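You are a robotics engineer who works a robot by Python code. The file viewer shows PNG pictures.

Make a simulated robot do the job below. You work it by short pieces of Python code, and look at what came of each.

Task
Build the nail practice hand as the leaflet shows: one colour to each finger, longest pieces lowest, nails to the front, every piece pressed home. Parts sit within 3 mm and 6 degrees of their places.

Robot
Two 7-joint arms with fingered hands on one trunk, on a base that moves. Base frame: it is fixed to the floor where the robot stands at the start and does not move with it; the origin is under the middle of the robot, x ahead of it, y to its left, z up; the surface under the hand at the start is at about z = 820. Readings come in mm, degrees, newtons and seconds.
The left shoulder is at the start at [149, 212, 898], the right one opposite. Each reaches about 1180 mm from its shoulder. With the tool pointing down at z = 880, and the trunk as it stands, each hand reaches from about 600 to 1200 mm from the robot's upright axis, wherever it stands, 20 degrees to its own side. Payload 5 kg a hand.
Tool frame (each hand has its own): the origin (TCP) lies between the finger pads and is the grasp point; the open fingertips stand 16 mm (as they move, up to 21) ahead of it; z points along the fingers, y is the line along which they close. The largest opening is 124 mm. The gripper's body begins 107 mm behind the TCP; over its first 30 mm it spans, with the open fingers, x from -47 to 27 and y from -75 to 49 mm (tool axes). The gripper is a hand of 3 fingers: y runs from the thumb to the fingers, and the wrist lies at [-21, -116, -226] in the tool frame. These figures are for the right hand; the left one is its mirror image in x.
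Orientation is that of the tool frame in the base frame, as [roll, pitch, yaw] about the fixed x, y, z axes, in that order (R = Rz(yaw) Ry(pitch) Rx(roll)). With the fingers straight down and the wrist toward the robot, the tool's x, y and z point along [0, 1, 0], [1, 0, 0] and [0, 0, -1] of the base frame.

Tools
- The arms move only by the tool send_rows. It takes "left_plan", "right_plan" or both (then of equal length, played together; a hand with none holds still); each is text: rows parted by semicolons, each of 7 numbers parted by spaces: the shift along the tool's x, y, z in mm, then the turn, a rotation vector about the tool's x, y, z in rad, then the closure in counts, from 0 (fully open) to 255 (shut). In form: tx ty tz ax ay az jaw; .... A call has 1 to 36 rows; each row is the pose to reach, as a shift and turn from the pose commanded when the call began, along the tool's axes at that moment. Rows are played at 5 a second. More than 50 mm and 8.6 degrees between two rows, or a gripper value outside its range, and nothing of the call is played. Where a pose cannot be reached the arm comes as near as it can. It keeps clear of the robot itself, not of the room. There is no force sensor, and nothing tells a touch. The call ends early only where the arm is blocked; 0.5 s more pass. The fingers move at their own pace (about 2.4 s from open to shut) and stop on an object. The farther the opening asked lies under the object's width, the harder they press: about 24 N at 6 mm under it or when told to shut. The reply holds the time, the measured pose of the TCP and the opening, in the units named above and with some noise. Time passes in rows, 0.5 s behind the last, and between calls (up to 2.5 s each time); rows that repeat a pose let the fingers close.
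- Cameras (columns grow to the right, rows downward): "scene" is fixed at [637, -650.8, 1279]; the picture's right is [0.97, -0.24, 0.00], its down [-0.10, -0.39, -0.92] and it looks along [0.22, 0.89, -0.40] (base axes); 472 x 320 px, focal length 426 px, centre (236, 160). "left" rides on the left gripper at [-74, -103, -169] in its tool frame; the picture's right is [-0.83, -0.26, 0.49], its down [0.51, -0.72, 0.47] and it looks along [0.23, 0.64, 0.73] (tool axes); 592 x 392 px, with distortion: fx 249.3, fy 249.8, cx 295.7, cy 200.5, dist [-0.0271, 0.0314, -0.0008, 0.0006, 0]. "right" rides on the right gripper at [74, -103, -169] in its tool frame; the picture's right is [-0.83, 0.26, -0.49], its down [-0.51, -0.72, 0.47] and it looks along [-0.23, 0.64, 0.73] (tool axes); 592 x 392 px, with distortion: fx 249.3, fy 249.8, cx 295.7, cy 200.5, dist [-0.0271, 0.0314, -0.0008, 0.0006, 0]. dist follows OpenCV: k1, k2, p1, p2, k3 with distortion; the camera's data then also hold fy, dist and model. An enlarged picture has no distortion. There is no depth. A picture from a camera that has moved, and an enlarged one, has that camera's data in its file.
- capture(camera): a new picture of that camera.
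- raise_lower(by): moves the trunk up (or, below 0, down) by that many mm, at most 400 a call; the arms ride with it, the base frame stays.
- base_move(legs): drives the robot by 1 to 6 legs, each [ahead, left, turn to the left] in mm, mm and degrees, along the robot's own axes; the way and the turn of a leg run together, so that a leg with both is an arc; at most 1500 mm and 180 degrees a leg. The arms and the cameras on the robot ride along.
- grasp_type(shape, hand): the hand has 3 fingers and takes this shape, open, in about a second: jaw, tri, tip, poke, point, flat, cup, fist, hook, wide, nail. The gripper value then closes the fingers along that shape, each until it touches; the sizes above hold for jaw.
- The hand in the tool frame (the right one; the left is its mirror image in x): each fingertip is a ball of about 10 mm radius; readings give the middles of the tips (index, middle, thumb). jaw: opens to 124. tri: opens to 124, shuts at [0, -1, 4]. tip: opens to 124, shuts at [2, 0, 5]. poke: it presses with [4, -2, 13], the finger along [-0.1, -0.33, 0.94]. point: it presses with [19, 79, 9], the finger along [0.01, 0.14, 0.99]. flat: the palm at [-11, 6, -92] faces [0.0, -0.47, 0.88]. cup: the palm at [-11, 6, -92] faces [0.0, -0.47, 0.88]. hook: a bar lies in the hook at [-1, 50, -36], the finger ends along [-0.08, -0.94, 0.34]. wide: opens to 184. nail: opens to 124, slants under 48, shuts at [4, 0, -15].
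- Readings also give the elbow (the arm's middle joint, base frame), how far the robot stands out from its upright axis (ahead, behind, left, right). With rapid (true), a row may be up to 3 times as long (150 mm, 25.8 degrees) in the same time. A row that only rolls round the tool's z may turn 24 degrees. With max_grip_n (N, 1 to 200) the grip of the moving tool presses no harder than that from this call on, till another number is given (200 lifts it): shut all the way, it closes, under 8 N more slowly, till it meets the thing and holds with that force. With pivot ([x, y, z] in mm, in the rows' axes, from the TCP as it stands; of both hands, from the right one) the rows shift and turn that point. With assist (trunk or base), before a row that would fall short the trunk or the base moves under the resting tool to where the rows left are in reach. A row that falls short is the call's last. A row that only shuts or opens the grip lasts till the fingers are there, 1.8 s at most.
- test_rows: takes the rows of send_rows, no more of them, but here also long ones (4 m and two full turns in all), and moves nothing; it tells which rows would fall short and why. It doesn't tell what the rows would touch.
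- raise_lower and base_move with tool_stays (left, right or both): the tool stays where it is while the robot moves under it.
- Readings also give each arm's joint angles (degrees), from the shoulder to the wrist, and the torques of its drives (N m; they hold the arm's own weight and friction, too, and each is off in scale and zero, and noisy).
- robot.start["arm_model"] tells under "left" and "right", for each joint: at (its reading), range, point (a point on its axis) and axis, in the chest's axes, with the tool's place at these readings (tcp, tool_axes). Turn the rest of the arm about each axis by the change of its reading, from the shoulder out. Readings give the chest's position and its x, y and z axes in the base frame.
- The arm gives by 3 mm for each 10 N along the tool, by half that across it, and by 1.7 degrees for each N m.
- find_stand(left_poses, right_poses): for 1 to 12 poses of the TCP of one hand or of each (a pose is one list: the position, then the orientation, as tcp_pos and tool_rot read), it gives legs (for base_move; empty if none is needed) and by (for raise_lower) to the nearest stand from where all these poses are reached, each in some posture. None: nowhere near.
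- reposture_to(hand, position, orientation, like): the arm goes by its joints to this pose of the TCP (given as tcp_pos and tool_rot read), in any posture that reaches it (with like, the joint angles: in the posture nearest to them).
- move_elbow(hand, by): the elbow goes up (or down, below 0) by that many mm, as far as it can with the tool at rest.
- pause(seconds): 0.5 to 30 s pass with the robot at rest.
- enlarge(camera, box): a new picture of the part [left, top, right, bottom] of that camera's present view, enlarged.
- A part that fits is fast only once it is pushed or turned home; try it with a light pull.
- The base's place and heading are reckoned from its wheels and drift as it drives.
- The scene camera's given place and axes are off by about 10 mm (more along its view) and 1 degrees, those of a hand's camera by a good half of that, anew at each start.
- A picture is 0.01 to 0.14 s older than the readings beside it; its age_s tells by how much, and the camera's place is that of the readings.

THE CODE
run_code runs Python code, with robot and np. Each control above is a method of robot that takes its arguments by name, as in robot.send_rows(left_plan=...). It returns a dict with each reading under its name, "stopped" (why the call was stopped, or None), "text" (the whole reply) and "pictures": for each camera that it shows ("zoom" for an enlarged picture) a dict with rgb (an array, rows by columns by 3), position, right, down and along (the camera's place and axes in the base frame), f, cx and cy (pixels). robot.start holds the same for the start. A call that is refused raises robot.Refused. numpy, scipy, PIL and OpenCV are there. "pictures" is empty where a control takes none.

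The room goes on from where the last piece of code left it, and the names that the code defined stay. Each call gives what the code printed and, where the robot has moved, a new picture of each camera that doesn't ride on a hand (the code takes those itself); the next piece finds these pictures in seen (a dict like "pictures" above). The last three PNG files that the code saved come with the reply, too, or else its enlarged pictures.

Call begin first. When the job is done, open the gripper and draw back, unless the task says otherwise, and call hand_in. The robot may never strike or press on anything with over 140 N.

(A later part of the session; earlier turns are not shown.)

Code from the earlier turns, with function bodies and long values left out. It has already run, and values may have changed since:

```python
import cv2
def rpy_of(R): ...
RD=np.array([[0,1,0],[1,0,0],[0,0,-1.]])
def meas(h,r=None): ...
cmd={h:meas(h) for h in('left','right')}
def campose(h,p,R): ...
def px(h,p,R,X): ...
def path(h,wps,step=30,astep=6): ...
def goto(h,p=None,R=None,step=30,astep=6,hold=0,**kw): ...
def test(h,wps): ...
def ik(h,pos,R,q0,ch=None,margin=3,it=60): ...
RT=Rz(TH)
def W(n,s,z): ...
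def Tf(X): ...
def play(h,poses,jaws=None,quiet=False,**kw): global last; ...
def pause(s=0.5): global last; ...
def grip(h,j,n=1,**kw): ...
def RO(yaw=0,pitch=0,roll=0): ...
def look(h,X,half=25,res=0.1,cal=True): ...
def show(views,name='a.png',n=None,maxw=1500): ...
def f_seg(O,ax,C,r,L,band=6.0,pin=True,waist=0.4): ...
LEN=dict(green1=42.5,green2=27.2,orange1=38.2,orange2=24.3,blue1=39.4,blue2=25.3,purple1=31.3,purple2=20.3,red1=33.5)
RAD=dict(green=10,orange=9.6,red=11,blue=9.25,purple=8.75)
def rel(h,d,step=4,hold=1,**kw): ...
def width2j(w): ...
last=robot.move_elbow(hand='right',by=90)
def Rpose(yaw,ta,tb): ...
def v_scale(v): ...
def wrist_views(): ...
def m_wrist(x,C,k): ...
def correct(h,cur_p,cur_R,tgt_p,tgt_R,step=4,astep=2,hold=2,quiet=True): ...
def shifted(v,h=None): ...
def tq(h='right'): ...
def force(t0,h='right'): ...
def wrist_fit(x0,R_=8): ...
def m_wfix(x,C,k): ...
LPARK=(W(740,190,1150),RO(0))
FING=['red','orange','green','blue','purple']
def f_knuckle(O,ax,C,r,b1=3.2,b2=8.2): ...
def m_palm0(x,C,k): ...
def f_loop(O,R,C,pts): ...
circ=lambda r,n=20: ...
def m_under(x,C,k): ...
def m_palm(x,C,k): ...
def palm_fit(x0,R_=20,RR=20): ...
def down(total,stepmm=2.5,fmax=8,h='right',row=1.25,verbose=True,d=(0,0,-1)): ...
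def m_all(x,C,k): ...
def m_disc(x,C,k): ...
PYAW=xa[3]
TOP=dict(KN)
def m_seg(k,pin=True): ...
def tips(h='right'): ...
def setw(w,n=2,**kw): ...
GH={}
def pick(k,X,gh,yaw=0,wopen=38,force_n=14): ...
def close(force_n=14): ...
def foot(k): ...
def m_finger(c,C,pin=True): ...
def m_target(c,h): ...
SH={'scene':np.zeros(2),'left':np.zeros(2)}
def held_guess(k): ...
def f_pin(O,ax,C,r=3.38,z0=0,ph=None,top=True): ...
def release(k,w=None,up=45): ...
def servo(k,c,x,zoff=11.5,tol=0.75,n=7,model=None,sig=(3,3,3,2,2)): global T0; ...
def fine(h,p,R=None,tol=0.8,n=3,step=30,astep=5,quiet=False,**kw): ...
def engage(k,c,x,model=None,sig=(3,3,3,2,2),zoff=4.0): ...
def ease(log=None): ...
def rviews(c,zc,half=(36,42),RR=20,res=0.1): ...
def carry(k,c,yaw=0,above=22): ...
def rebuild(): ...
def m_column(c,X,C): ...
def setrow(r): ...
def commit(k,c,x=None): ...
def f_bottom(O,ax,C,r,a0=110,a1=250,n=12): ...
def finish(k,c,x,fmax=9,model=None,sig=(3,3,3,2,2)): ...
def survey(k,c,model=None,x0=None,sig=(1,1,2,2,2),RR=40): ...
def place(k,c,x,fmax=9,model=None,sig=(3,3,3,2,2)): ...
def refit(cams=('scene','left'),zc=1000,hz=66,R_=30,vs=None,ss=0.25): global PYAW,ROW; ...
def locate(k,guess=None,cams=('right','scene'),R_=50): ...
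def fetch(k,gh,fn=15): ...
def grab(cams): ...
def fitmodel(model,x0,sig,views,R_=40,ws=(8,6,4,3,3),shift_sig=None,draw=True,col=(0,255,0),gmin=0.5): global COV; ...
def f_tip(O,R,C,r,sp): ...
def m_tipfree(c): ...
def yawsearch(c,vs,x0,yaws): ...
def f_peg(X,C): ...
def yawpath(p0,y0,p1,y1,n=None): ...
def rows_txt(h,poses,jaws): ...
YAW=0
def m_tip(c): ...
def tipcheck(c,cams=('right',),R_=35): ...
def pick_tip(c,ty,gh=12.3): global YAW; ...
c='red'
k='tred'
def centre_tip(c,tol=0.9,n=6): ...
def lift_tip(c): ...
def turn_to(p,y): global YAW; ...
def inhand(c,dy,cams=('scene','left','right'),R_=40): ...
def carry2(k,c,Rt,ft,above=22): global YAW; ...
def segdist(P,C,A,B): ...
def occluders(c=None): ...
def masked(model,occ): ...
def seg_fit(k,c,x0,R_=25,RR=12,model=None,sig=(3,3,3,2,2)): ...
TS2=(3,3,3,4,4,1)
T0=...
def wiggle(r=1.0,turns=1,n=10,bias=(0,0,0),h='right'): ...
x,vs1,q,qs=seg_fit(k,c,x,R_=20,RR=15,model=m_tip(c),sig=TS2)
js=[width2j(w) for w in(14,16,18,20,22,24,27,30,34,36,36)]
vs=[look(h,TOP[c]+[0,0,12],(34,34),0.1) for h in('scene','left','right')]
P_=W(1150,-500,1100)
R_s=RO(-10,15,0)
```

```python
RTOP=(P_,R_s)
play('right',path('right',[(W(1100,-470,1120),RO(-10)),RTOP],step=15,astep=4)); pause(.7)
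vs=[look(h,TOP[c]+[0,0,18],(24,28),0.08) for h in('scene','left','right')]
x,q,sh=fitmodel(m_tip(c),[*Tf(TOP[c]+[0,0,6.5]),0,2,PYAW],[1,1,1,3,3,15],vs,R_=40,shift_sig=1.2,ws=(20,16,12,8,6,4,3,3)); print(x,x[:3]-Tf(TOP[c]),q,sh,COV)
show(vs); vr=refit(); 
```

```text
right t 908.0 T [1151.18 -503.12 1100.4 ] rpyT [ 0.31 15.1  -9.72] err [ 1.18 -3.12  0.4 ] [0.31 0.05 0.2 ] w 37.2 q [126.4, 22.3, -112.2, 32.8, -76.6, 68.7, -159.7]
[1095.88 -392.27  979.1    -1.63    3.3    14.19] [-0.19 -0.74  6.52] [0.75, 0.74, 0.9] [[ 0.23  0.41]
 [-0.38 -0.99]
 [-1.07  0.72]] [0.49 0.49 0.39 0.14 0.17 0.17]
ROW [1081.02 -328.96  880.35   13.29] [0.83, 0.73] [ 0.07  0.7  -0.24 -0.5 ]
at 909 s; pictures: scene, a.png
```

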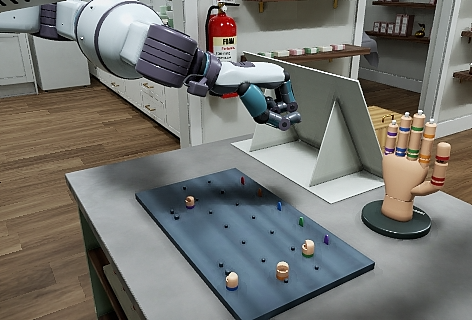

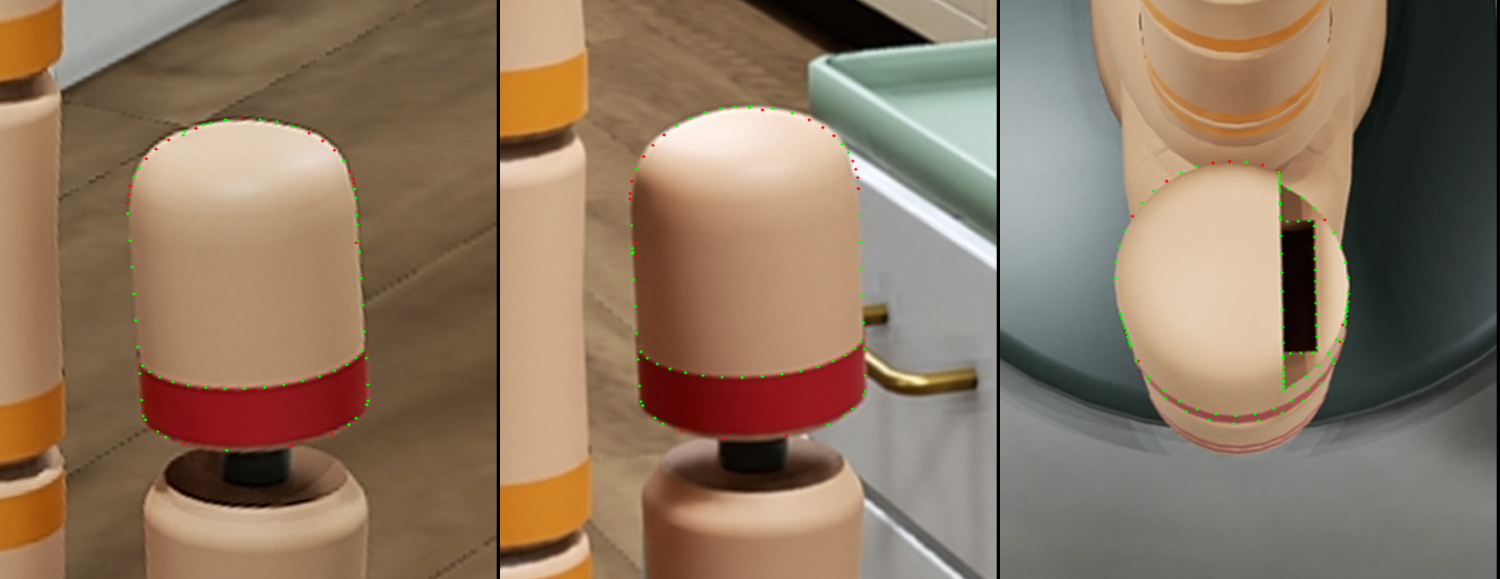

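```python
def regrip(c,zc,yaw=0,wopen=None,fn=15,dxy=(0,0),pitch=0):
    "stand the open pinch around finger c with the ball centres at height zc"
    global YAW
    R=RO(yaw,pitch); t=np.r_[TOP[c][:2],zc]+W(*dxy,0)-R@[1.1,-0.3,4.2]; zs=max(TOP[d][2] for d in FING)+62
    p0=meas('right')[0]
    play('right',path('right',[(np.r_[p0[:2],max(p0[2],zs)],None),(np.r_[t[:2],zs],R)],step=20,astep=4),quiet=True); YAW=yaw
    setw(wopen or 2*RAD[c]+16,1)
    fine('right',np.r_[t[:2],zs],R,tol=1.3,n=2,quiet=True)
    goto('right',cmd['right'][0]+[0,0,t[2]+6-zs],R,step=6,hold=1,quiet=True)
    fine('right',t,R,step=3,n=3,tol=0.8)
def stackview():
    return [look(h,W(1083,-335,935),(75,115),0.25) for h in('scene','left')]
regrip('green',TOP['green'][2]-11); T0=tq()
v0=stackview(); close(13); pause(.5); print(force(T0))
log=down(12,1.5,fmax=8.5,row=.75); ease(); release('green2')
show(v0+stackview()); vr=refit()
```

```text
right at [1084.08 -342.57 1042.2 ] miss [-0.11 -0.35  1.15] rot [ 0.1  0.1 -0.2] w 37.2 n 2
closed 18.3 [[3.2, 15.6, 4.0], [-12.6, -4.9, -60.7], [0.1, -17.9, 3.1]]
[ 3.28  1.73 -2.23]
[[   1.5  1082.42 -342.91 1040.1     1.77    0.37    0.91]
 [   3.   1082.01 -342.16 1039.9     2.18    0.91    2.78]
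 [   4.5  1083.02 -342.98 1039.1    -0.9     0.35    6.46]
 [   6.   1083.24 -342.94 1039.      0.02    0.32    7.16]
 [   7.5  1083.3  -342.75 1038.8    -1.64    0.3     9.43]]
eased [-0.82  0.45  0.25]
released 35.8
ROW [1081.05 -329.12  880.33   14.22] [0.8, 0.66] [ 0.1   0.68 -0.2  -0.49]
at 930 s; pictures: scene, a.png
```

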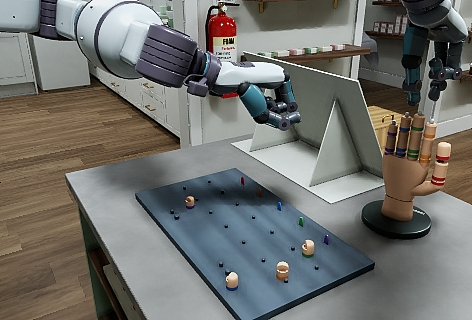

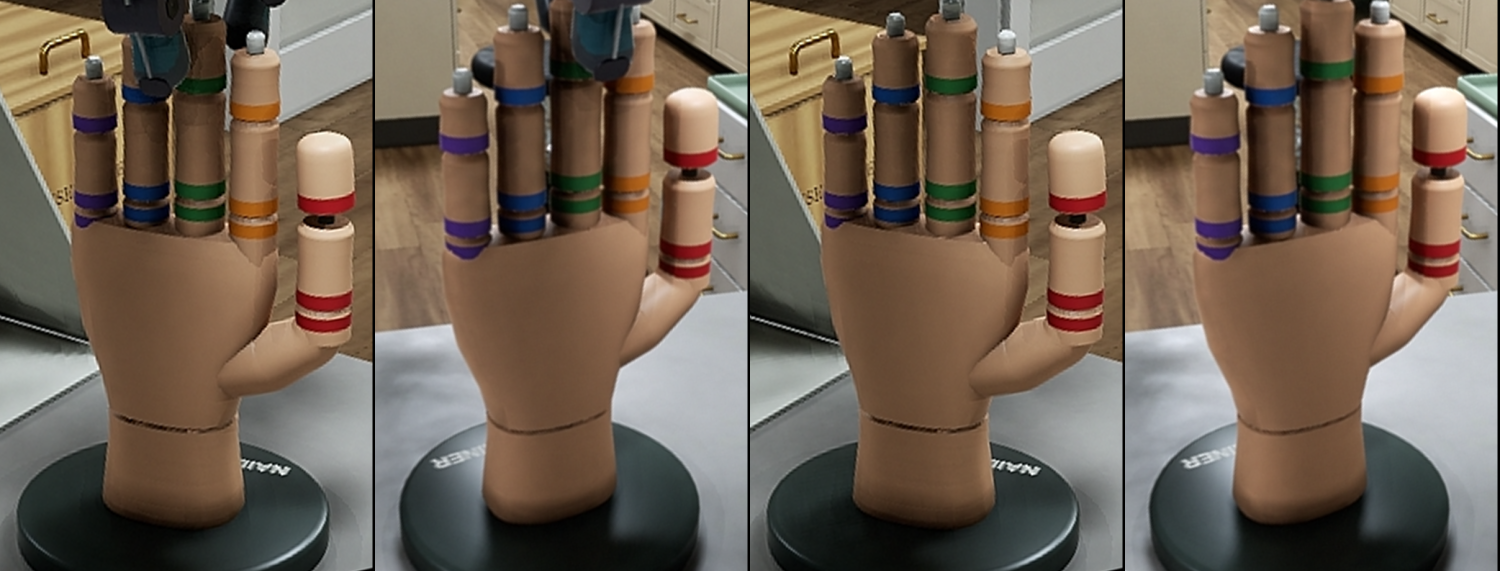

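```python
regrip('red',TOP['red'][2]+16,dxy=(-0.3,0.3)); T0=tq(); GH[k]=9.5
close(10); pause(.5); print(force(T0))
x,vs1,q,qs=seg_fit(k,c,[*Tf(TOP[c]+[0,0,6.5]),-1.5,3,PYAW],R_=20,RR=20,model=m_tip(c),sig=TS2)
log=down(6,1.5,row=.75,d=(0,0,1),fmax=99); pause(.5); print(last['right_fingertips'])
x,vs,q,qs=seg_fit(k,c,x+[0,0,5,0,0,0],R_=30,RR=20,model=m_tip(c),sig=TS2); show(vs1+vs)
```

```text
right at [1097.61 -393.19  992.9 ] miss [ 0.59 -0.27  0.07] rot [ 0.1 -0.1 -0.2] w 38.6 n 3
closed 19.2 [[3.2, 15.8, 5.0], [-12.6, -3.9, -64.8], [-0.4, -19.8, 3.3]]
[ 1.35 -0.18 -0.93]
off [0.12 0.06 7.34] rest [-2.6   4.01 14.28] q [0.45, 0.31] [0.89, 0.8] sh [0.07 1.  ] [ 0.18 -0.27] tcp [1097.7  -393.22  992.7 ]
[[   1.5  1097.01 -392.39  994.4     1.94    0.14   -1.3 ]
 [   3.   1096.41 -390.22  996.4     1.12    0.75   -0.09]
 [   4.5  1097.16 -390.87  997.3     2.9     0.65   -1.32]
 [   6.   1097.86 -392.33  999.8    -1.04   -0.57    0.83]]
[[3.2, 15.8, 5.0], [-11.9, -2.6, -71.1], [1.0, -20.7, 3.1]]
off [-0.41  1.37 13.4 ] rest [-3.29  4.68 14.31] q [0.6, 0.42] [0.69, 0.76] sh [0.09 1.05] [ 0.17 -0.24] tcp [1097.99 -392.26  999.7 ]
at 949 s; pictures: scene, a.png
```

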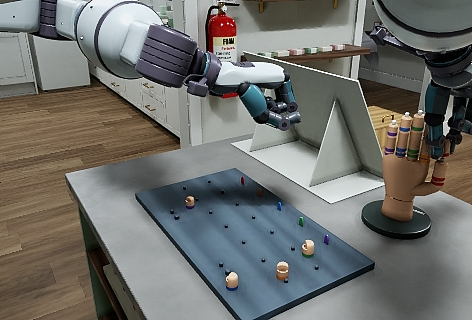

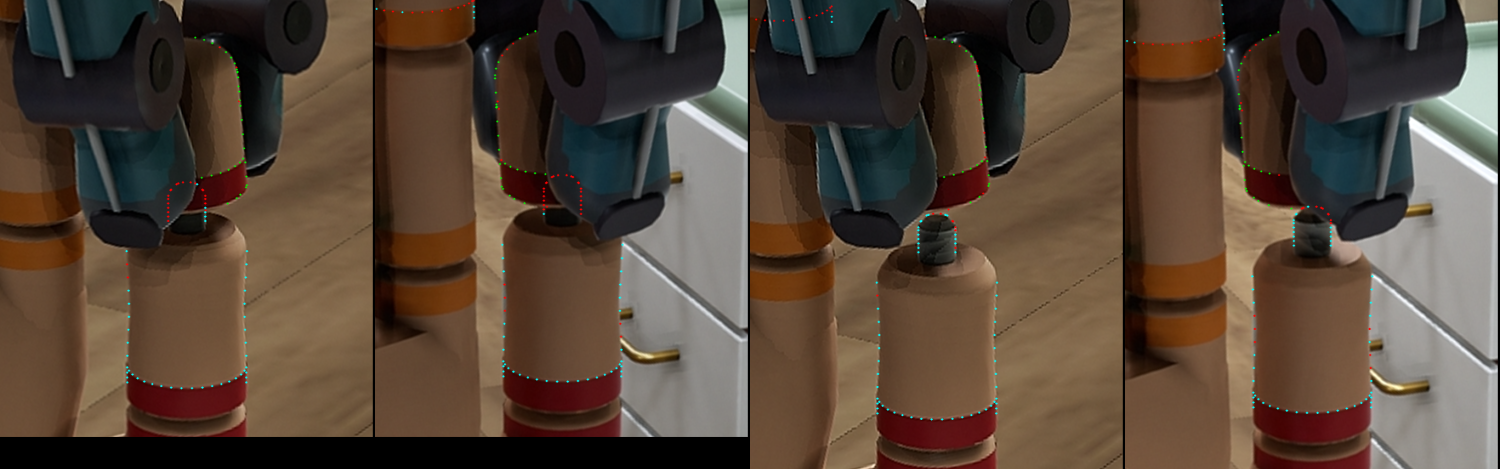

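```python
import inspect
print(RAD,LEN,{c:Tf(TOP[c]) for c in FING})
```

```text
{'green': 10, 'orange': 9.6, 'red': 11, 'blue': 9.25, 'purple': 8.75} {'green1': 42.3, 'green2': 27.2, 'orange1': 38.2, 'orange2': 24.3, 'blue1': 39.2, 'blue2': 25.3, 'purple1': 31.3, 'purple2': 20.3, 'red1': 33.3} {'red': array([1097.02, -392.12,  972.63]), 'orange': array([1089.65, -363.04, 1036.83]), 'green': array([1084.12, -341.23, 1047.83]), 'blue': array([1078.47, -318.94, 1038.83]), 'purple': array([1073.09, -297.71, 1018.93])}
at 949 s; pictures: none, as the robot has not moved
```

```python
k='tred';c='red'
print(x, Tf(meas('right')[0]), last['right_grip_width'])
x,vs,q,qs=seg_fit(k,c,x,model=m_tip(c),sig=TS2)
show(vs)
```

```text
[1096.61 -390.75  986.03   -3.29    4.68   14.31] [1097.99 -392.26  999.7 ] 17.5
off [-0.44  1.42 13.39] rest [-3.49  4.58 14.29] q [0.6, 0.43] [0.78, 0.79] sh [0.09 1.05] [ 0.18 -0.22] tcp [1097.99 -392.26  999.7 ]
at 949 s; pictures: a.png
```

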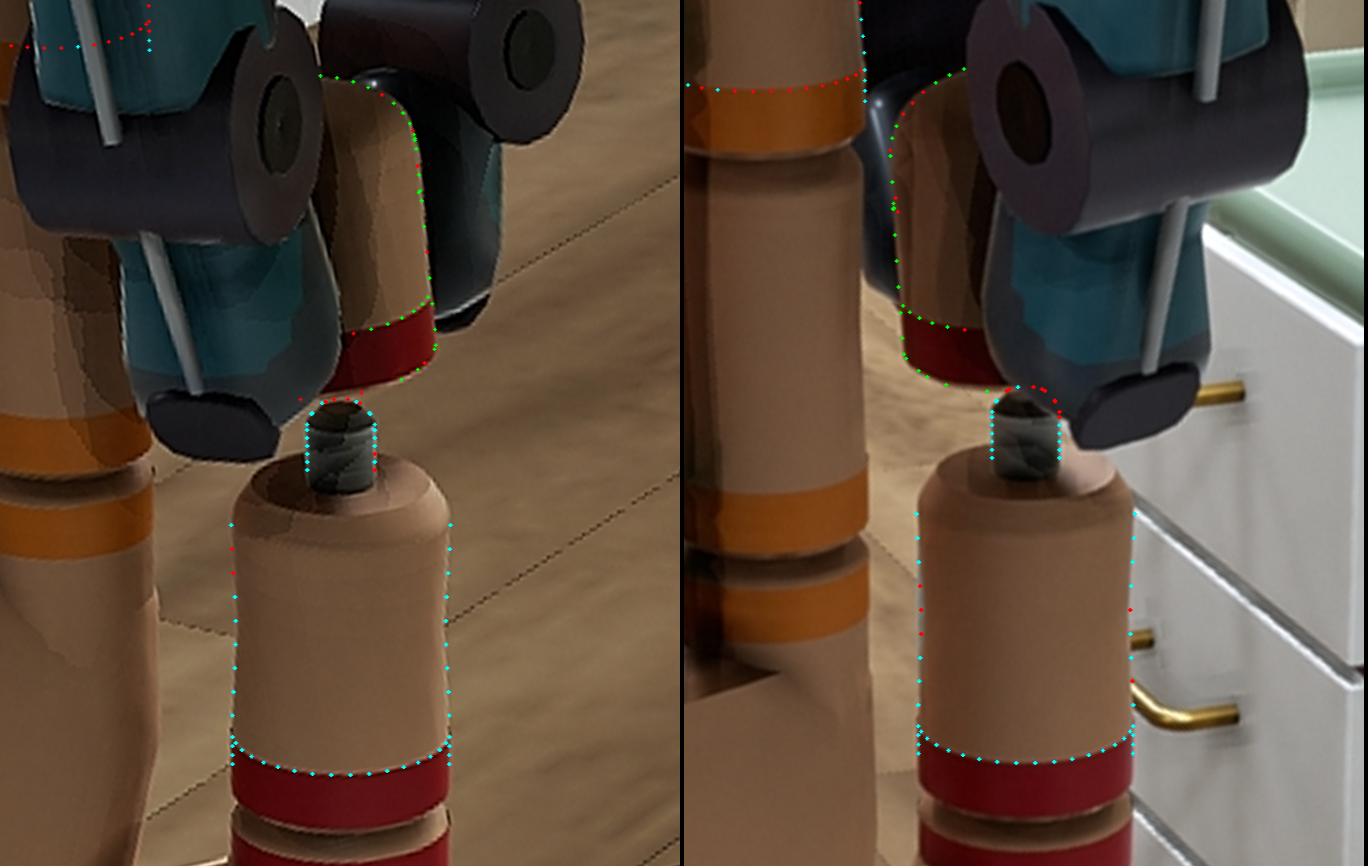

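```python
pm,Rm=meas('right'); ft=Rm.T@(W(*x[:3])-pm); Rt=RD@Rm.T@Rpose(x[5],x[3],x[4]); print(ft,rpy_of(Rt))
PR0=(cmd['right'][0].copy(),cmd['right'][1].copy()); x_hold=x.copy()
rel('right',(0,0,110),step=10,quiet=True)
goto('left',*LPARK,step=35,quiet=True)
play('right',path('right',[(W(960,-380,1140),None),(W(880,-300,1260),RO(5,0,20))],step=25,astep=4),quiet=True)
goto('left',W(860,-30,1090),RO(-30,-55,0),step=30,astep=5,quiet=True); pause(.5)
pm,Rm=meas('right'); X=pm+Rm@ft
v=look('left',X,24,0.06); v2=look('scene',X,24,0.06) if False else None
show([v]); print(Tf(X),Tf(v['position']))
```

```text
[ 1.53 -1.44 13.68] [-5.37 -2.12 14.6 ]
[ 879.1  -294.74 1249.04] [ 644.68    9.51 1107.34]
at 961 s; pictures: scene, a.png
```

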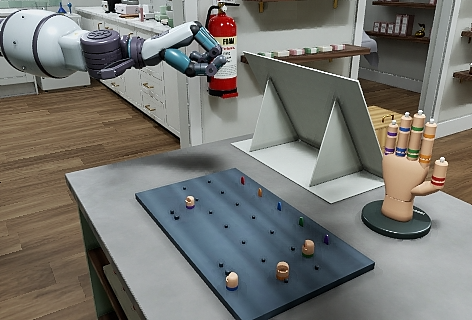

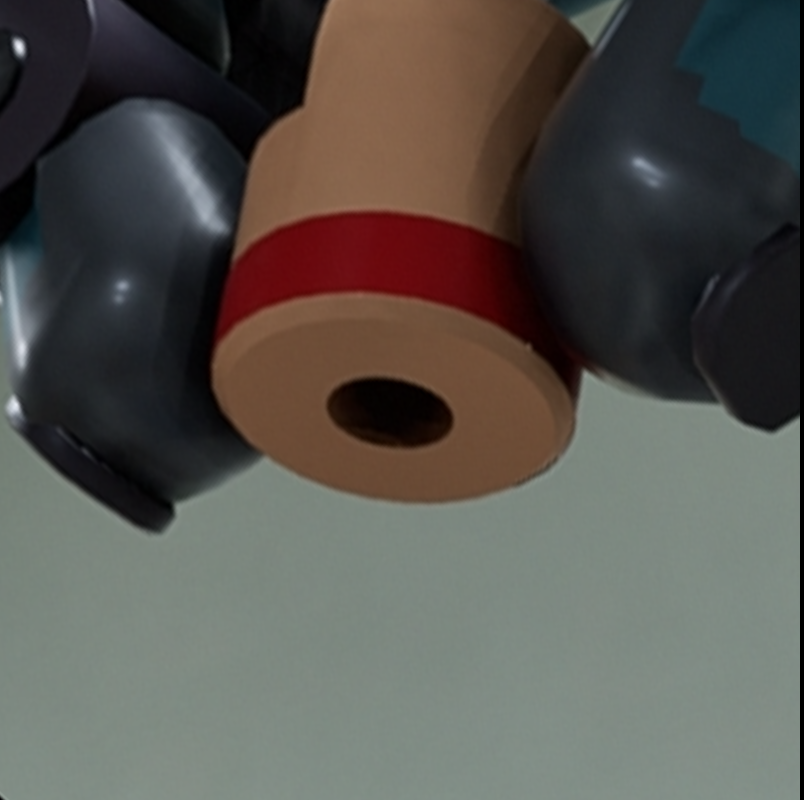

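```python
goto('left',*LPARK,step=35,astep=5,quiet=True)
goto('right',W(850,-330,1120),RO(0),step=25,astep=4,quiet=True); YAW=0
g=carry2(k,c,Rt,ft,above=20)
x,vs,q,qs=seg_fit(k,c,[*g,0,0,PYAW],model=m_tip(c),sig=TS2,R_=35,RR=20)
show(vs)
```

```text
off [ 0.63  0.26 20.68] rest [ 4.97 -0.5  14.13] q [0.61, 0.52] [0.74, 0.74] sh [0.09 1.03] [0.07 0.87] tcp [1099.95 -394.42 1006.  ]
at 984 s; pictures: scene, a.png
```

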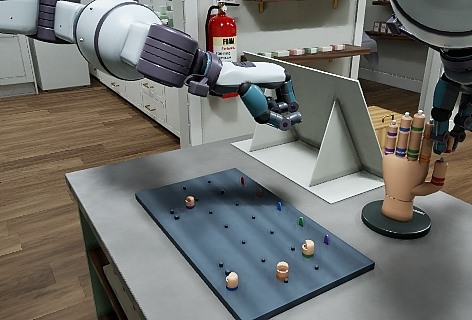

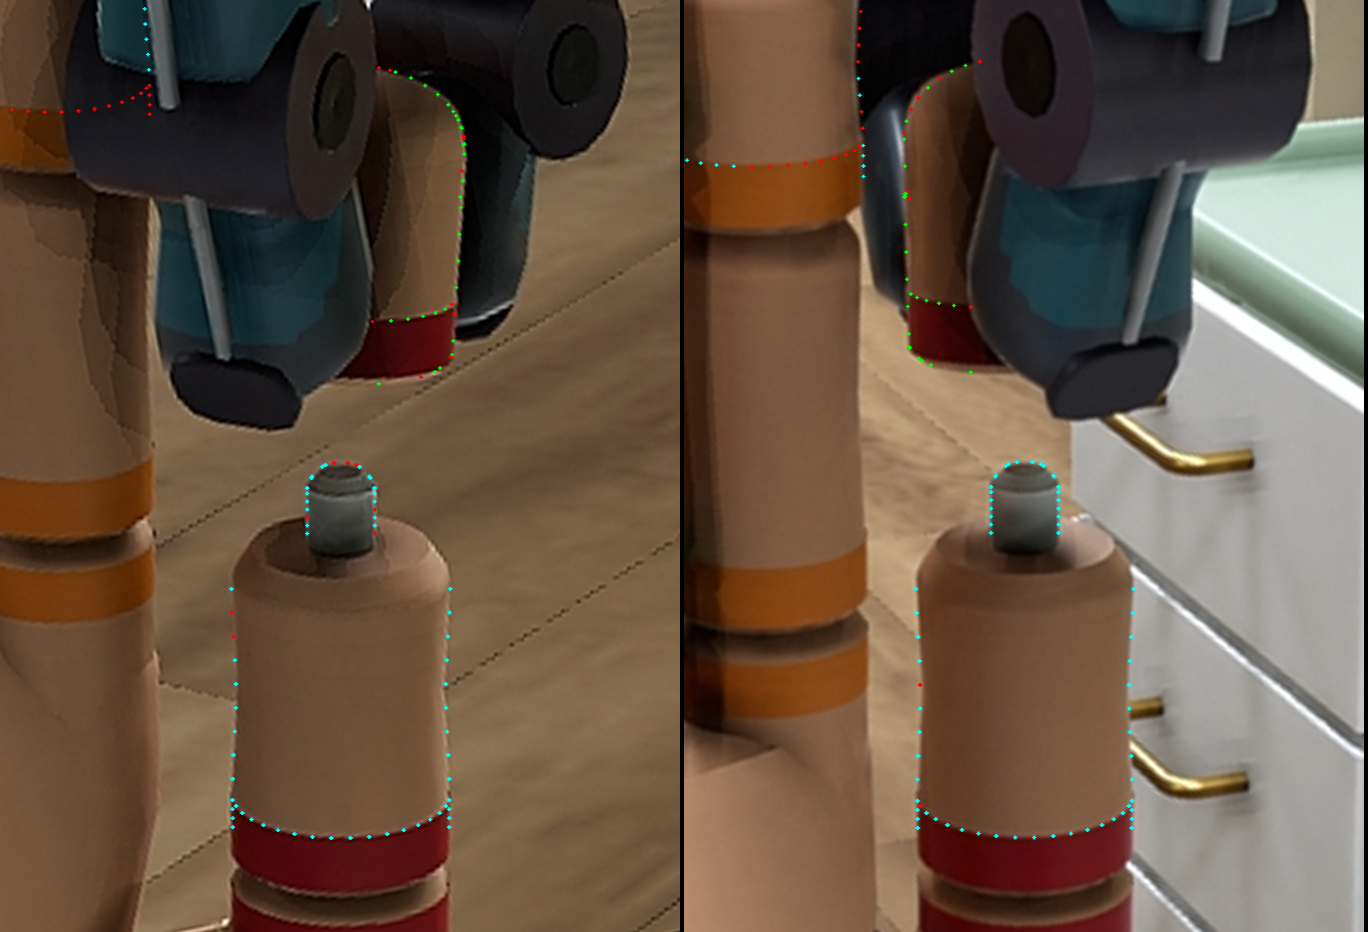

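```python
pm,Rm=meas('right'); ft2=Rm.T@(W(*x[:3])-pm); Rt2=RD@Rm.T@Rpose(x[5],x[3],x[4]); print(ft2,rpy_of(Rt2),'before',ft,rpy_of(Rt), 'tool',rpy_of(RT.T@Rm@RD),last['right_grip_width'],last['right_fingertips'])
vs=[look(h,W(*x[:3])+[0,0,12],(26,30),0.08) for h in('scene','left','right')]
show(vs)
```

```text
[ 1.52 -1.59 12.97] [-3.56  2.73 14.03] before [ 1.53 -1.44 13.68] [-5.37 -2.12 14.6 ] tool [ 4.61  3.19 -0.04] 17.9 [[2.7, 14.8, 5.5], [-11.9, -2.6, -71.1], [1.9, -18.8, 2.2]]
at 984 s; pictures: a.png
```

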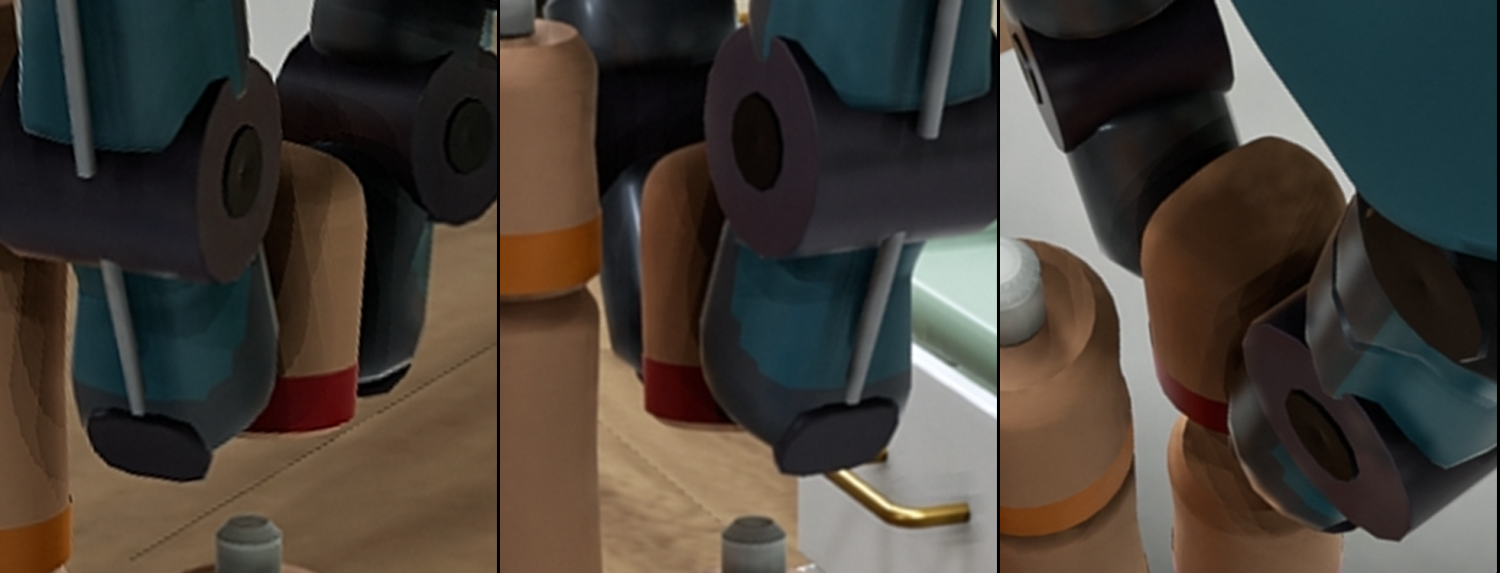

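```python
def servo2(k,c,x,zoff=11.5,tol=0.55,ttol=1.1,n=8,model=None,sig=TS2,aim=(0,0)):
    global T0
    model=model or m_tip(c)
    for it in range(n):
        tgt=TOP[c]+[0,0,zoff]+W(*aim,0); tilt=np.hypot(x[3],x[4])>ttol; cur=W(*x[:3])
        if abs(x[2]-tgt[2])<1.3: tgt[2]=x[2]
        e=tgt-cur; m=np.linalg.norm(e[:2]); e[:2]*=max(0.7,1-0.5/max(m,1e-6))
        correct('right',cur,Rpose(0,x[3],x[4]) if tilt else np.eye(3),cur+e,Rpose(0,0,0) if tilt else np.eye(3),step=3); pause(.5)
        x,vs,q,qs=seg_fit(k,c,[*Tf(tgt),*((0,0) if tilt else x[3:5]),*x[5:]],model=model,sig=sig)
        if min(q)<0.25 or min(qs)<0.3: print('POOR FIT'); return x,vs,False
        if np.linalg.norm(x[:2]-Tf(TOP[c])[:2]-aim)<tol and np.hypot(x[3],x[4])<ttol+.2: T0=tq(); return x,vs,True
    T0=tq(); return x,vs,False
x,vs,ok=servo2(k,c,x,zoff=12.5,n=5); print(ok,last['right_grip_width'],last['right_fingertips']); show(vs)
```

```text
off [-0.53 -0.83 12.09] rest [-0.51 -0.22 14.13] q [0.49, 0.47] [0.78, 0.72] sh [0.05 1.02] [0.1  0.87] tcp [1097.89 -394.32  996.8 ]
off [-0.01 -0.09 12.06] rest [-0.59 -0.18 14.06] q [0.53, 0.48] [0.83, 0.74] sh [0.05 1.03] [0.17 0.79] tcp [1097.85 -394.83  996.1 ]
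True 16.8 [[2.7, 14.8, 5.5], [-11.9, -2.6, -71.1], [1.0, -18.1, 2.3]]
at 987 s; pictures: scene, a.png
```

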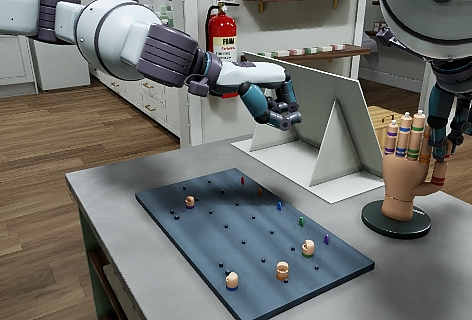

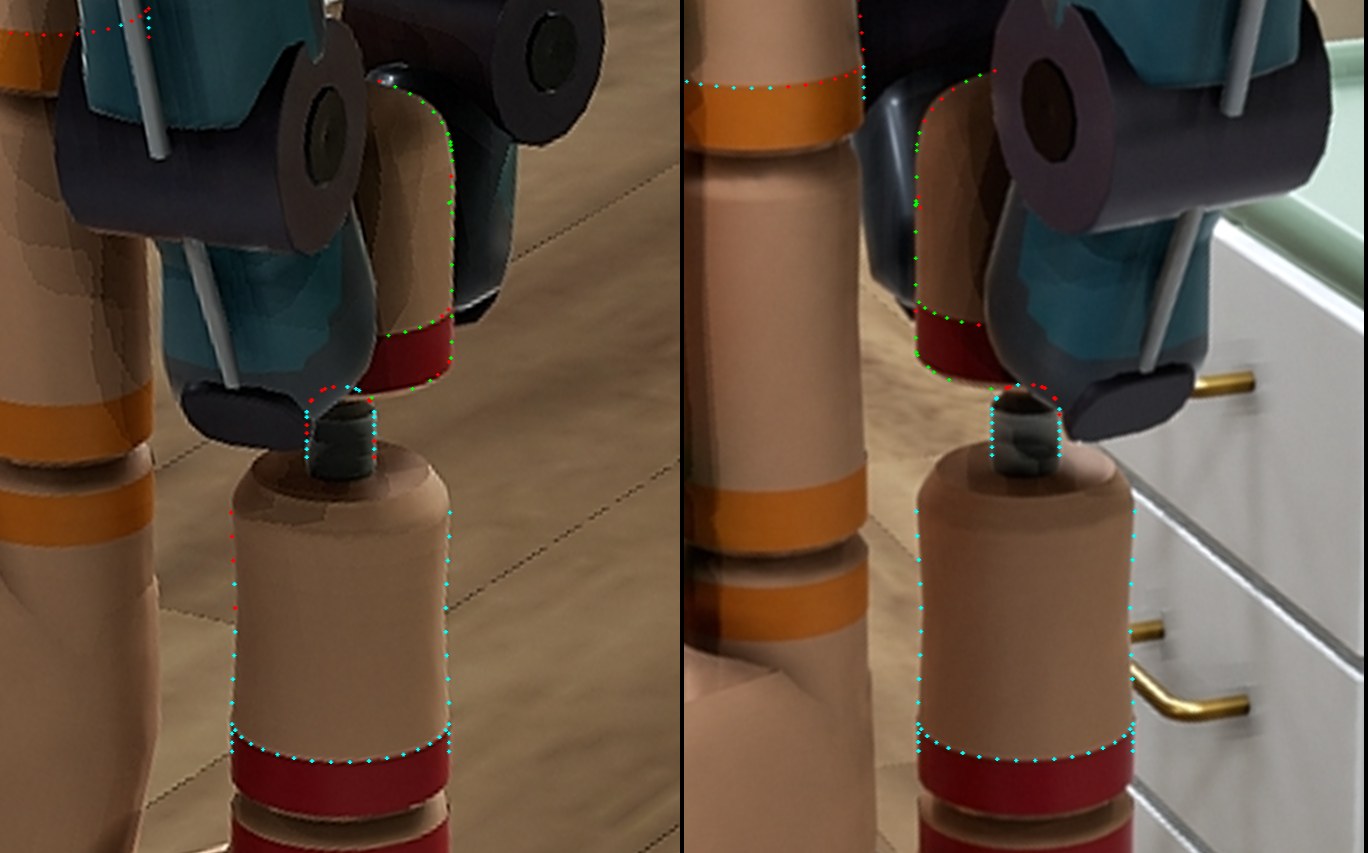

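```python
z0=meas('right')[0][2]
log=down(7.5,1.5,fmax=2.5,row=.75); pause(.5); print(force(T0))
x,vs,q,qs=seg_fit(k,c,[*x[:2],x[2]+meas('right')[0][2]-z0,*x[3:]],model=m_tip(c),sig=TS2); show(vs)
```

```text
[[   1.5  1098.09 -394.38  997.3     0.14   -0.92    0.77]
 [   3.   1097.57 -394.02  995.3     2.6     0.32   -0.12]
 [   4.5  1098.9  -394.1   993.2     0.77    0.52    0.62]
 [   6.   1098.59 -393.38  992.2     0.51   -0.88    1.41]
 [   7.5  1098.4  -393.33  991.9     1.73    0.01    1.38]]
[-0.08 -0.65  2.04]
off [0.52 0.11 7.64] rest [-1.66  2.94 13.99] q [0.42, 0.39] [0.69, 0.79] sh [0.18 0.99] [0.17 0.74] tcp [1098.37 -393.42  991.8 ]
at 992 s; pictures: scene, a.png
```

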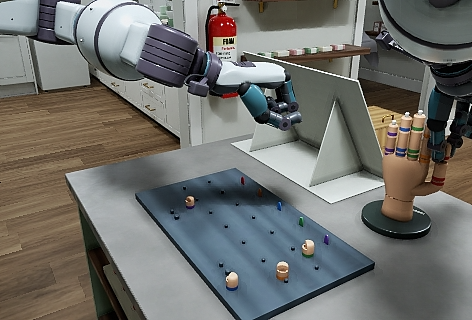

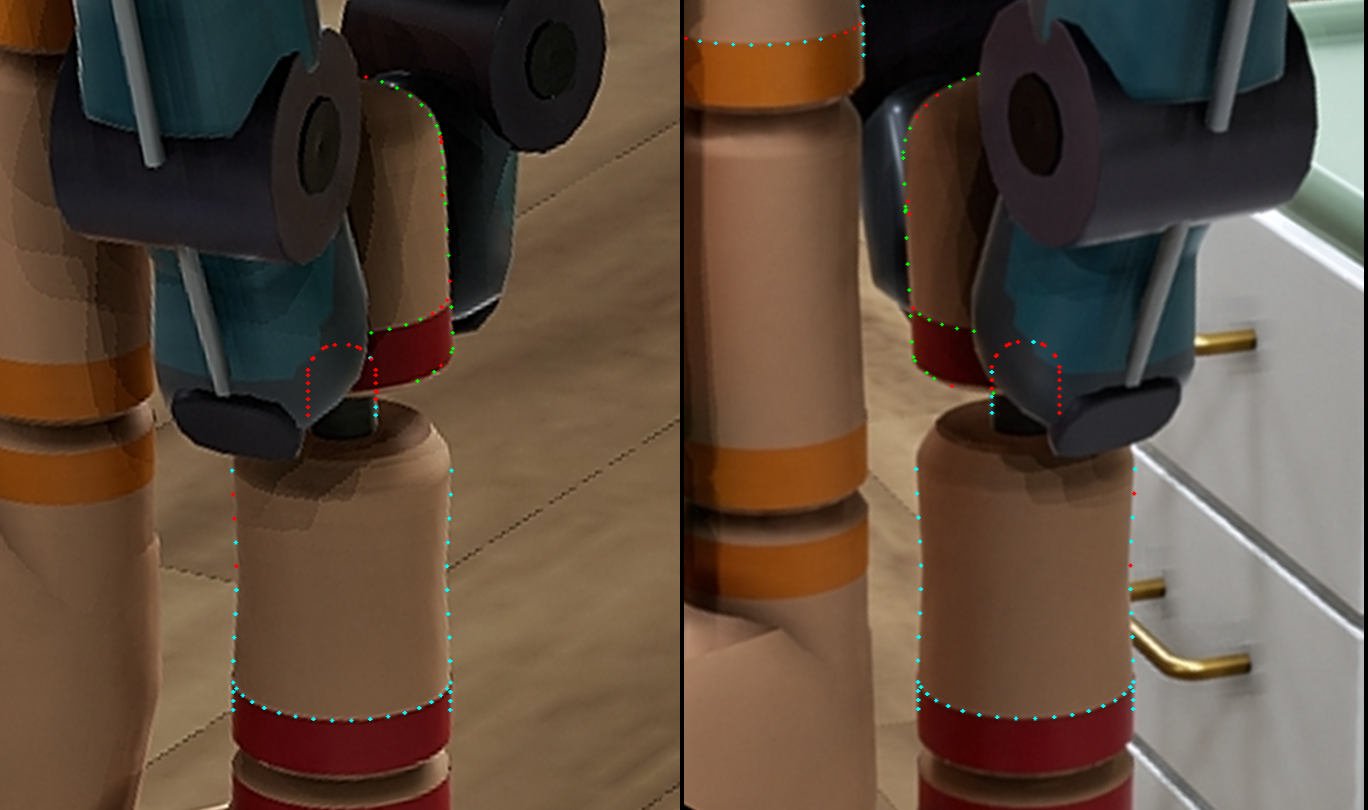

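```python
for i in range(2):
    z0=meas('right')[0][2]
    rel('right',(-0.2,-0.8,0),step=.5,quiet=True); pause(.5); print('F',force(T0))
    x,vs,q,qs=seg_fit(k,c,[*x[:2],x[2]+meas('right')[0][2]-z0,*x[3:]],model=m_tip(c),sig=TS2)
    if x[4]<0.5 or x[2]-TOP[c][2]<6: break
show(vs)
```

```text
F [3.97 0.85 0.73]
off [ 0.52 -0.02  7.48] rest [-1.59  1.27 13.97] q [0.45, 0.4] [0.71, 0.7] sh [0.32 1.06] [0.22 0.78] tcp [1097.83 -394.2   992.3 ]
F [1.26 0.52 1.62]
off [ 0.27 -0.03  7.34] rest [-0.71  0.35 13.98] q [0.46, 0.36] [0.83, 0.68] sh [0.71 1.17] [0.43 0.75] tcp [1098.09 -394.7   991.9 ]
at 994 s; pictures: scene, a.png
```

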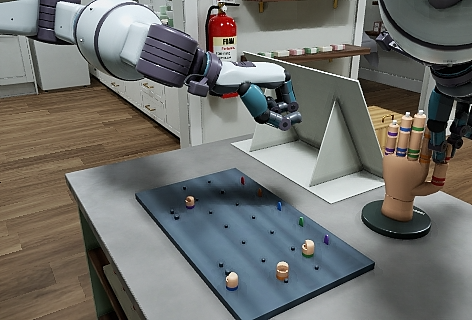

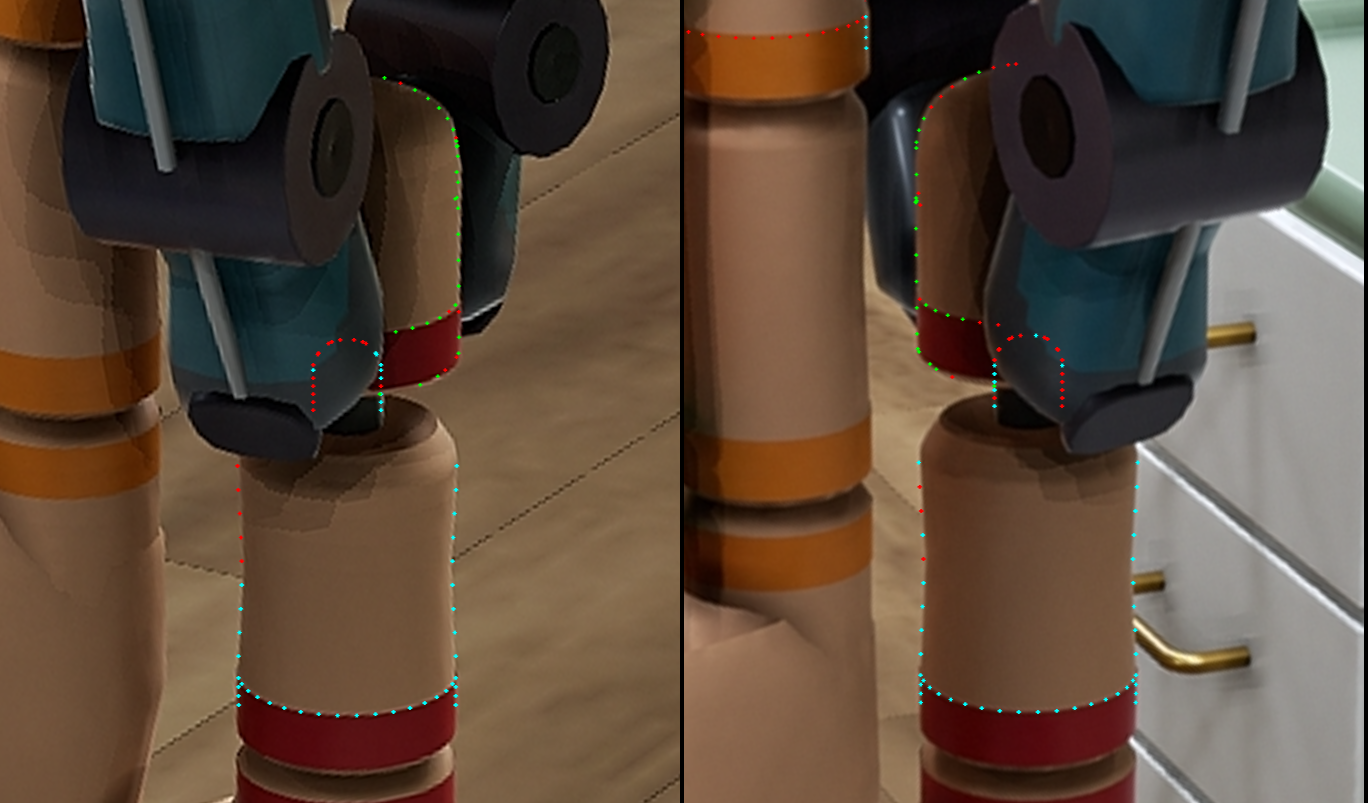

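```python
def stepfit(d,step=.6):
    global x,vs
    z0=meas('right')[0][2]
    rel('right',d,step=step,quiet=True); pause(.5); f=force(T0); print('F',f,'w',last['right_grip_width'])
    x,vs,q,qs=seg_fit(k,c,[*x[:2],x[2]+meas('right')[0][2]-z0,*x[3:]],model=m_tip(c),sig=TS2); return f
for i in range(3):
    f=stepfit((0,0,-1.1))
    if f[2]>5 or np.hypot(x[3],x[4])>2.5: break
show(vs)
```

```text
F [0.84 0.39 3.  ] w 16.3
off [ 0.5  -0.33  7.2 ] rest [-1.04 -1.01 14.07] q [0.4, 0.31] [0.91, 0.72] sh [1.49 1.67] [1.13 0.9 ] tcp [1097.68 -395.72  989.6 ]
F [ 1.32 -0.36  3.92] w 16.3
off [ 0.28 -0.4   6.7 ] rest [-0.38  2.97 14.03] q [0.38, 0.28] [0.91, 0.81] sh [1.95 1.87] [1.62 0.91] tcp [1098.32 -394.66  988.5 ]
at 997 s; pictures: scene, a.png
```

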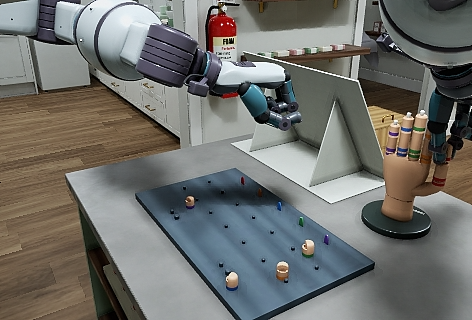

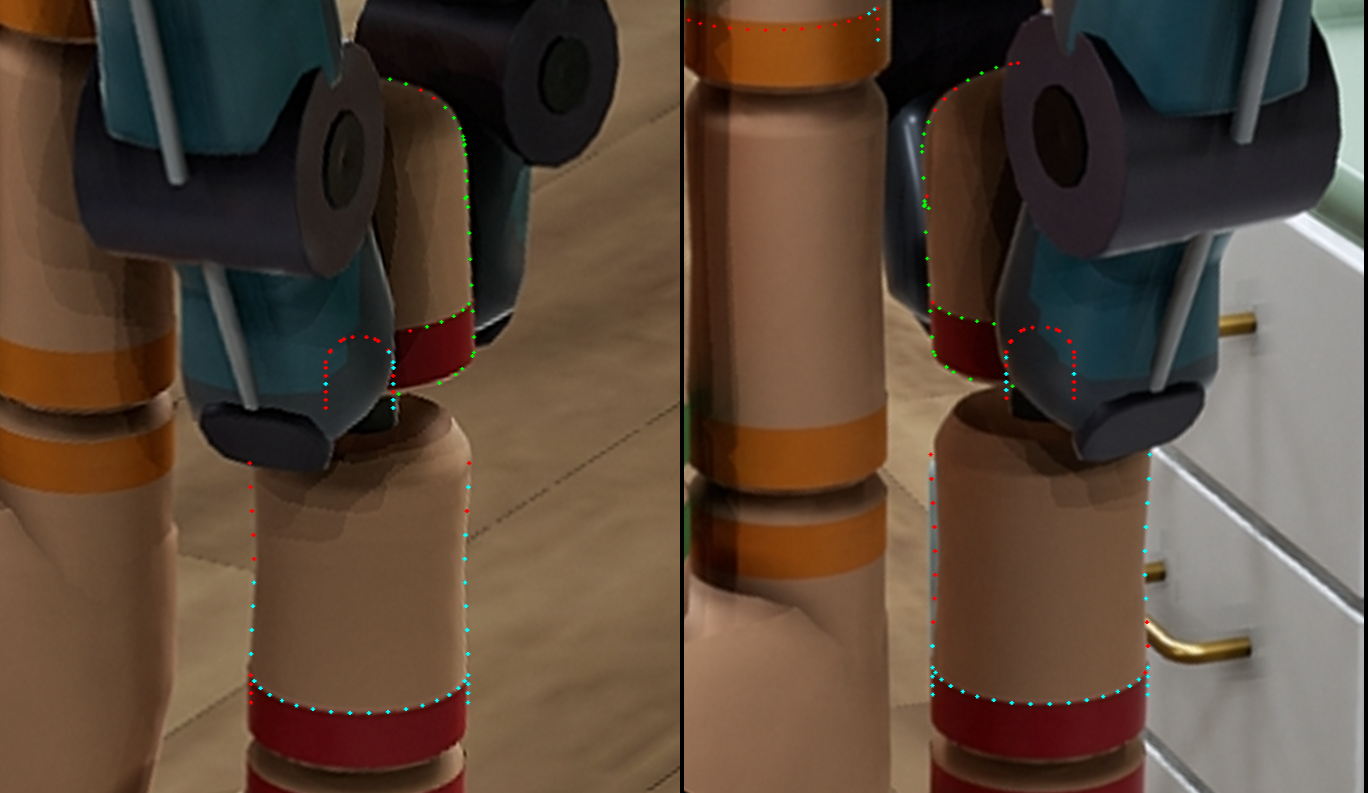

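```python
f=stepfit((0,0.3,2.4),step=1)
im=v['rgb'].astype(float); crop=im[330:490,290:490]; crop=(np.clip(crop/110,0,1)**0.6*255).astype(np.uint8); crop=cv2.resize(crop,None,fx=5,fy=5,interpolation=cv2.INTER_CUBIC)
show([crop],'b.png')
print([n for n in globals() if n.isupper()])
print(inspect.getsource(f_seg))
```

```text
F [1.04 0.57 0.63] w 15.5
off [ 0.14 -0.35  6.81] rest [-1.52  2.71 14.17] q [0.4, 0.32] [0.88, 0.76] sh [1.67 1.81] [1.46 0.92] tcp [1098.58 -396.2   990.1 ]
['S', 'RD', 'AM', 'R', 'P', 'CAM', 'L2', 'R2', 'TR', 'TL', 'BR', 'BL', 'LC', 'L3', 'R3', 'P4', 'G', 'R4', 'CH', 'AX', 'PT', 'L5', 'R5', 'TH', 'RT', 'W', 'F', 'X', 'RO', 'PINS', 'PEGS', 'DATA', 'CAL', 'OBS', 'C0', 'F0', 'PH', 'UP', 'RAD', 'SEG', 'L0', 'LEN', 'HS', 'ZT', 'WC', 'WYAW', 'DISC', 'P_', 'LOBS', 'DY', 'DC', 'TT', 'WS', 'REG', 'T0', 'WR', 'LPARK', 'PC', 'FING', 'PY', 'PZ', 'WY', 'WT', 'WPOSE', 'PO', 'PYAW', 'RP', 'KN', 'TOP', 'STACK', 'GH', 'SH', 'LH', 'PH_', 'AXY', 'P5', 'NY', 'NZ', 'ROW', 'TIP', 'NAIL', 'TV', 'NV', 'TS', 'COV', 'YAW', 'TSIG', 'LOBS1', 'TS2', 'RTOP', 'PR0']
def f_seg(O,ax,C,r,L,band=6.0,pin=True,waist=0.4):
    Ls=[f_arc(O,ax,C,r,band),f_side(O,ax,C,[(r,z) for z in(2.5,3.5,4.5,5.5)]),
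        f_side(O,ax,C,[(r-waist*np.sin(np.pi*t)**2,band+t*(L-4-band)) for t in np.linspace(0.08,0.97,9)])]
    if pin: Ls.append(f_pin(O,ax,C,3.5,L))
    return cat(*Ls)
at 998 s; pictures: scene, b.png
```

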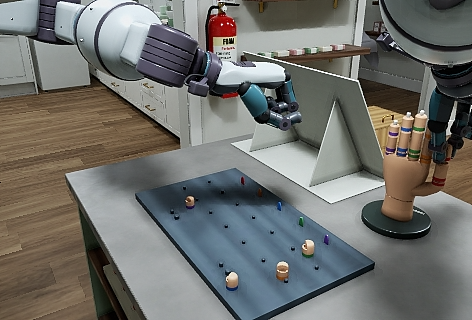

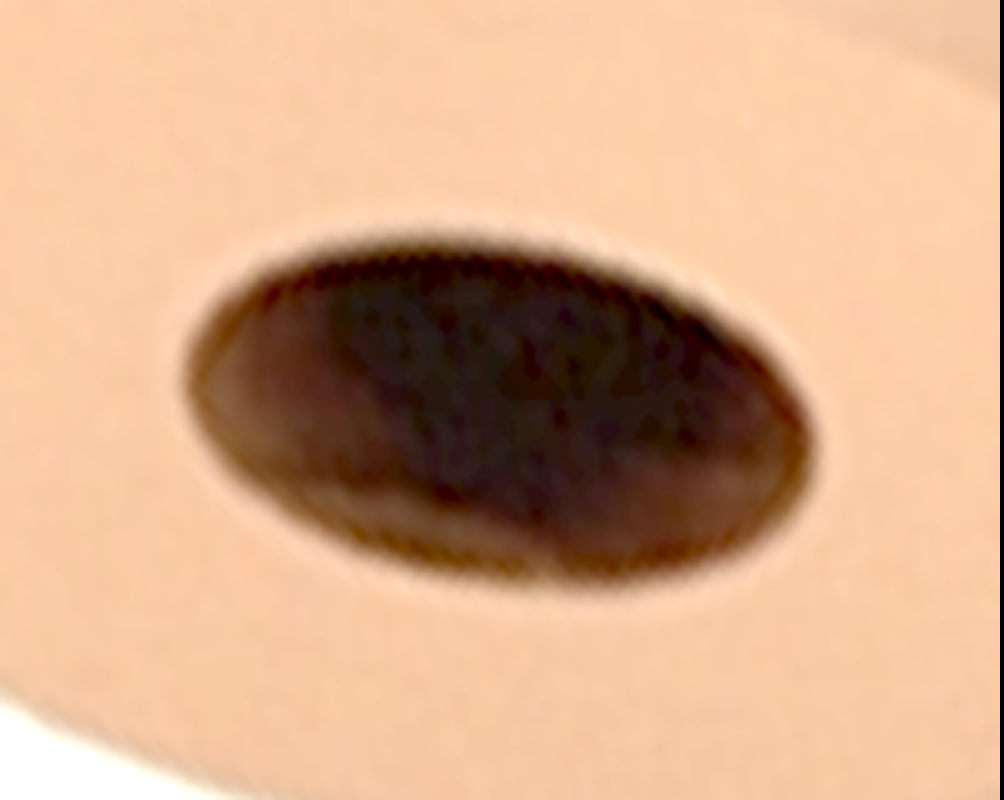

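```python
print(last['right_fingertips'])
vs=[look(h,W(*x[:3])+[0,0,10],(28,32),0.08) for h in('scene','left','right')]
show(vs,'a.png')
v2=[look(h,W(1081,-335,900),(75,75),0.2) for h in('scene','left')]; show(v2,'b.png')
```

```text
[[2.6, 13.6, 5.3], [-11.9, -2.6, -71.1], [1.2, -18.5, 3.1]]
at 998 s; pictures: a.png, b.png
```

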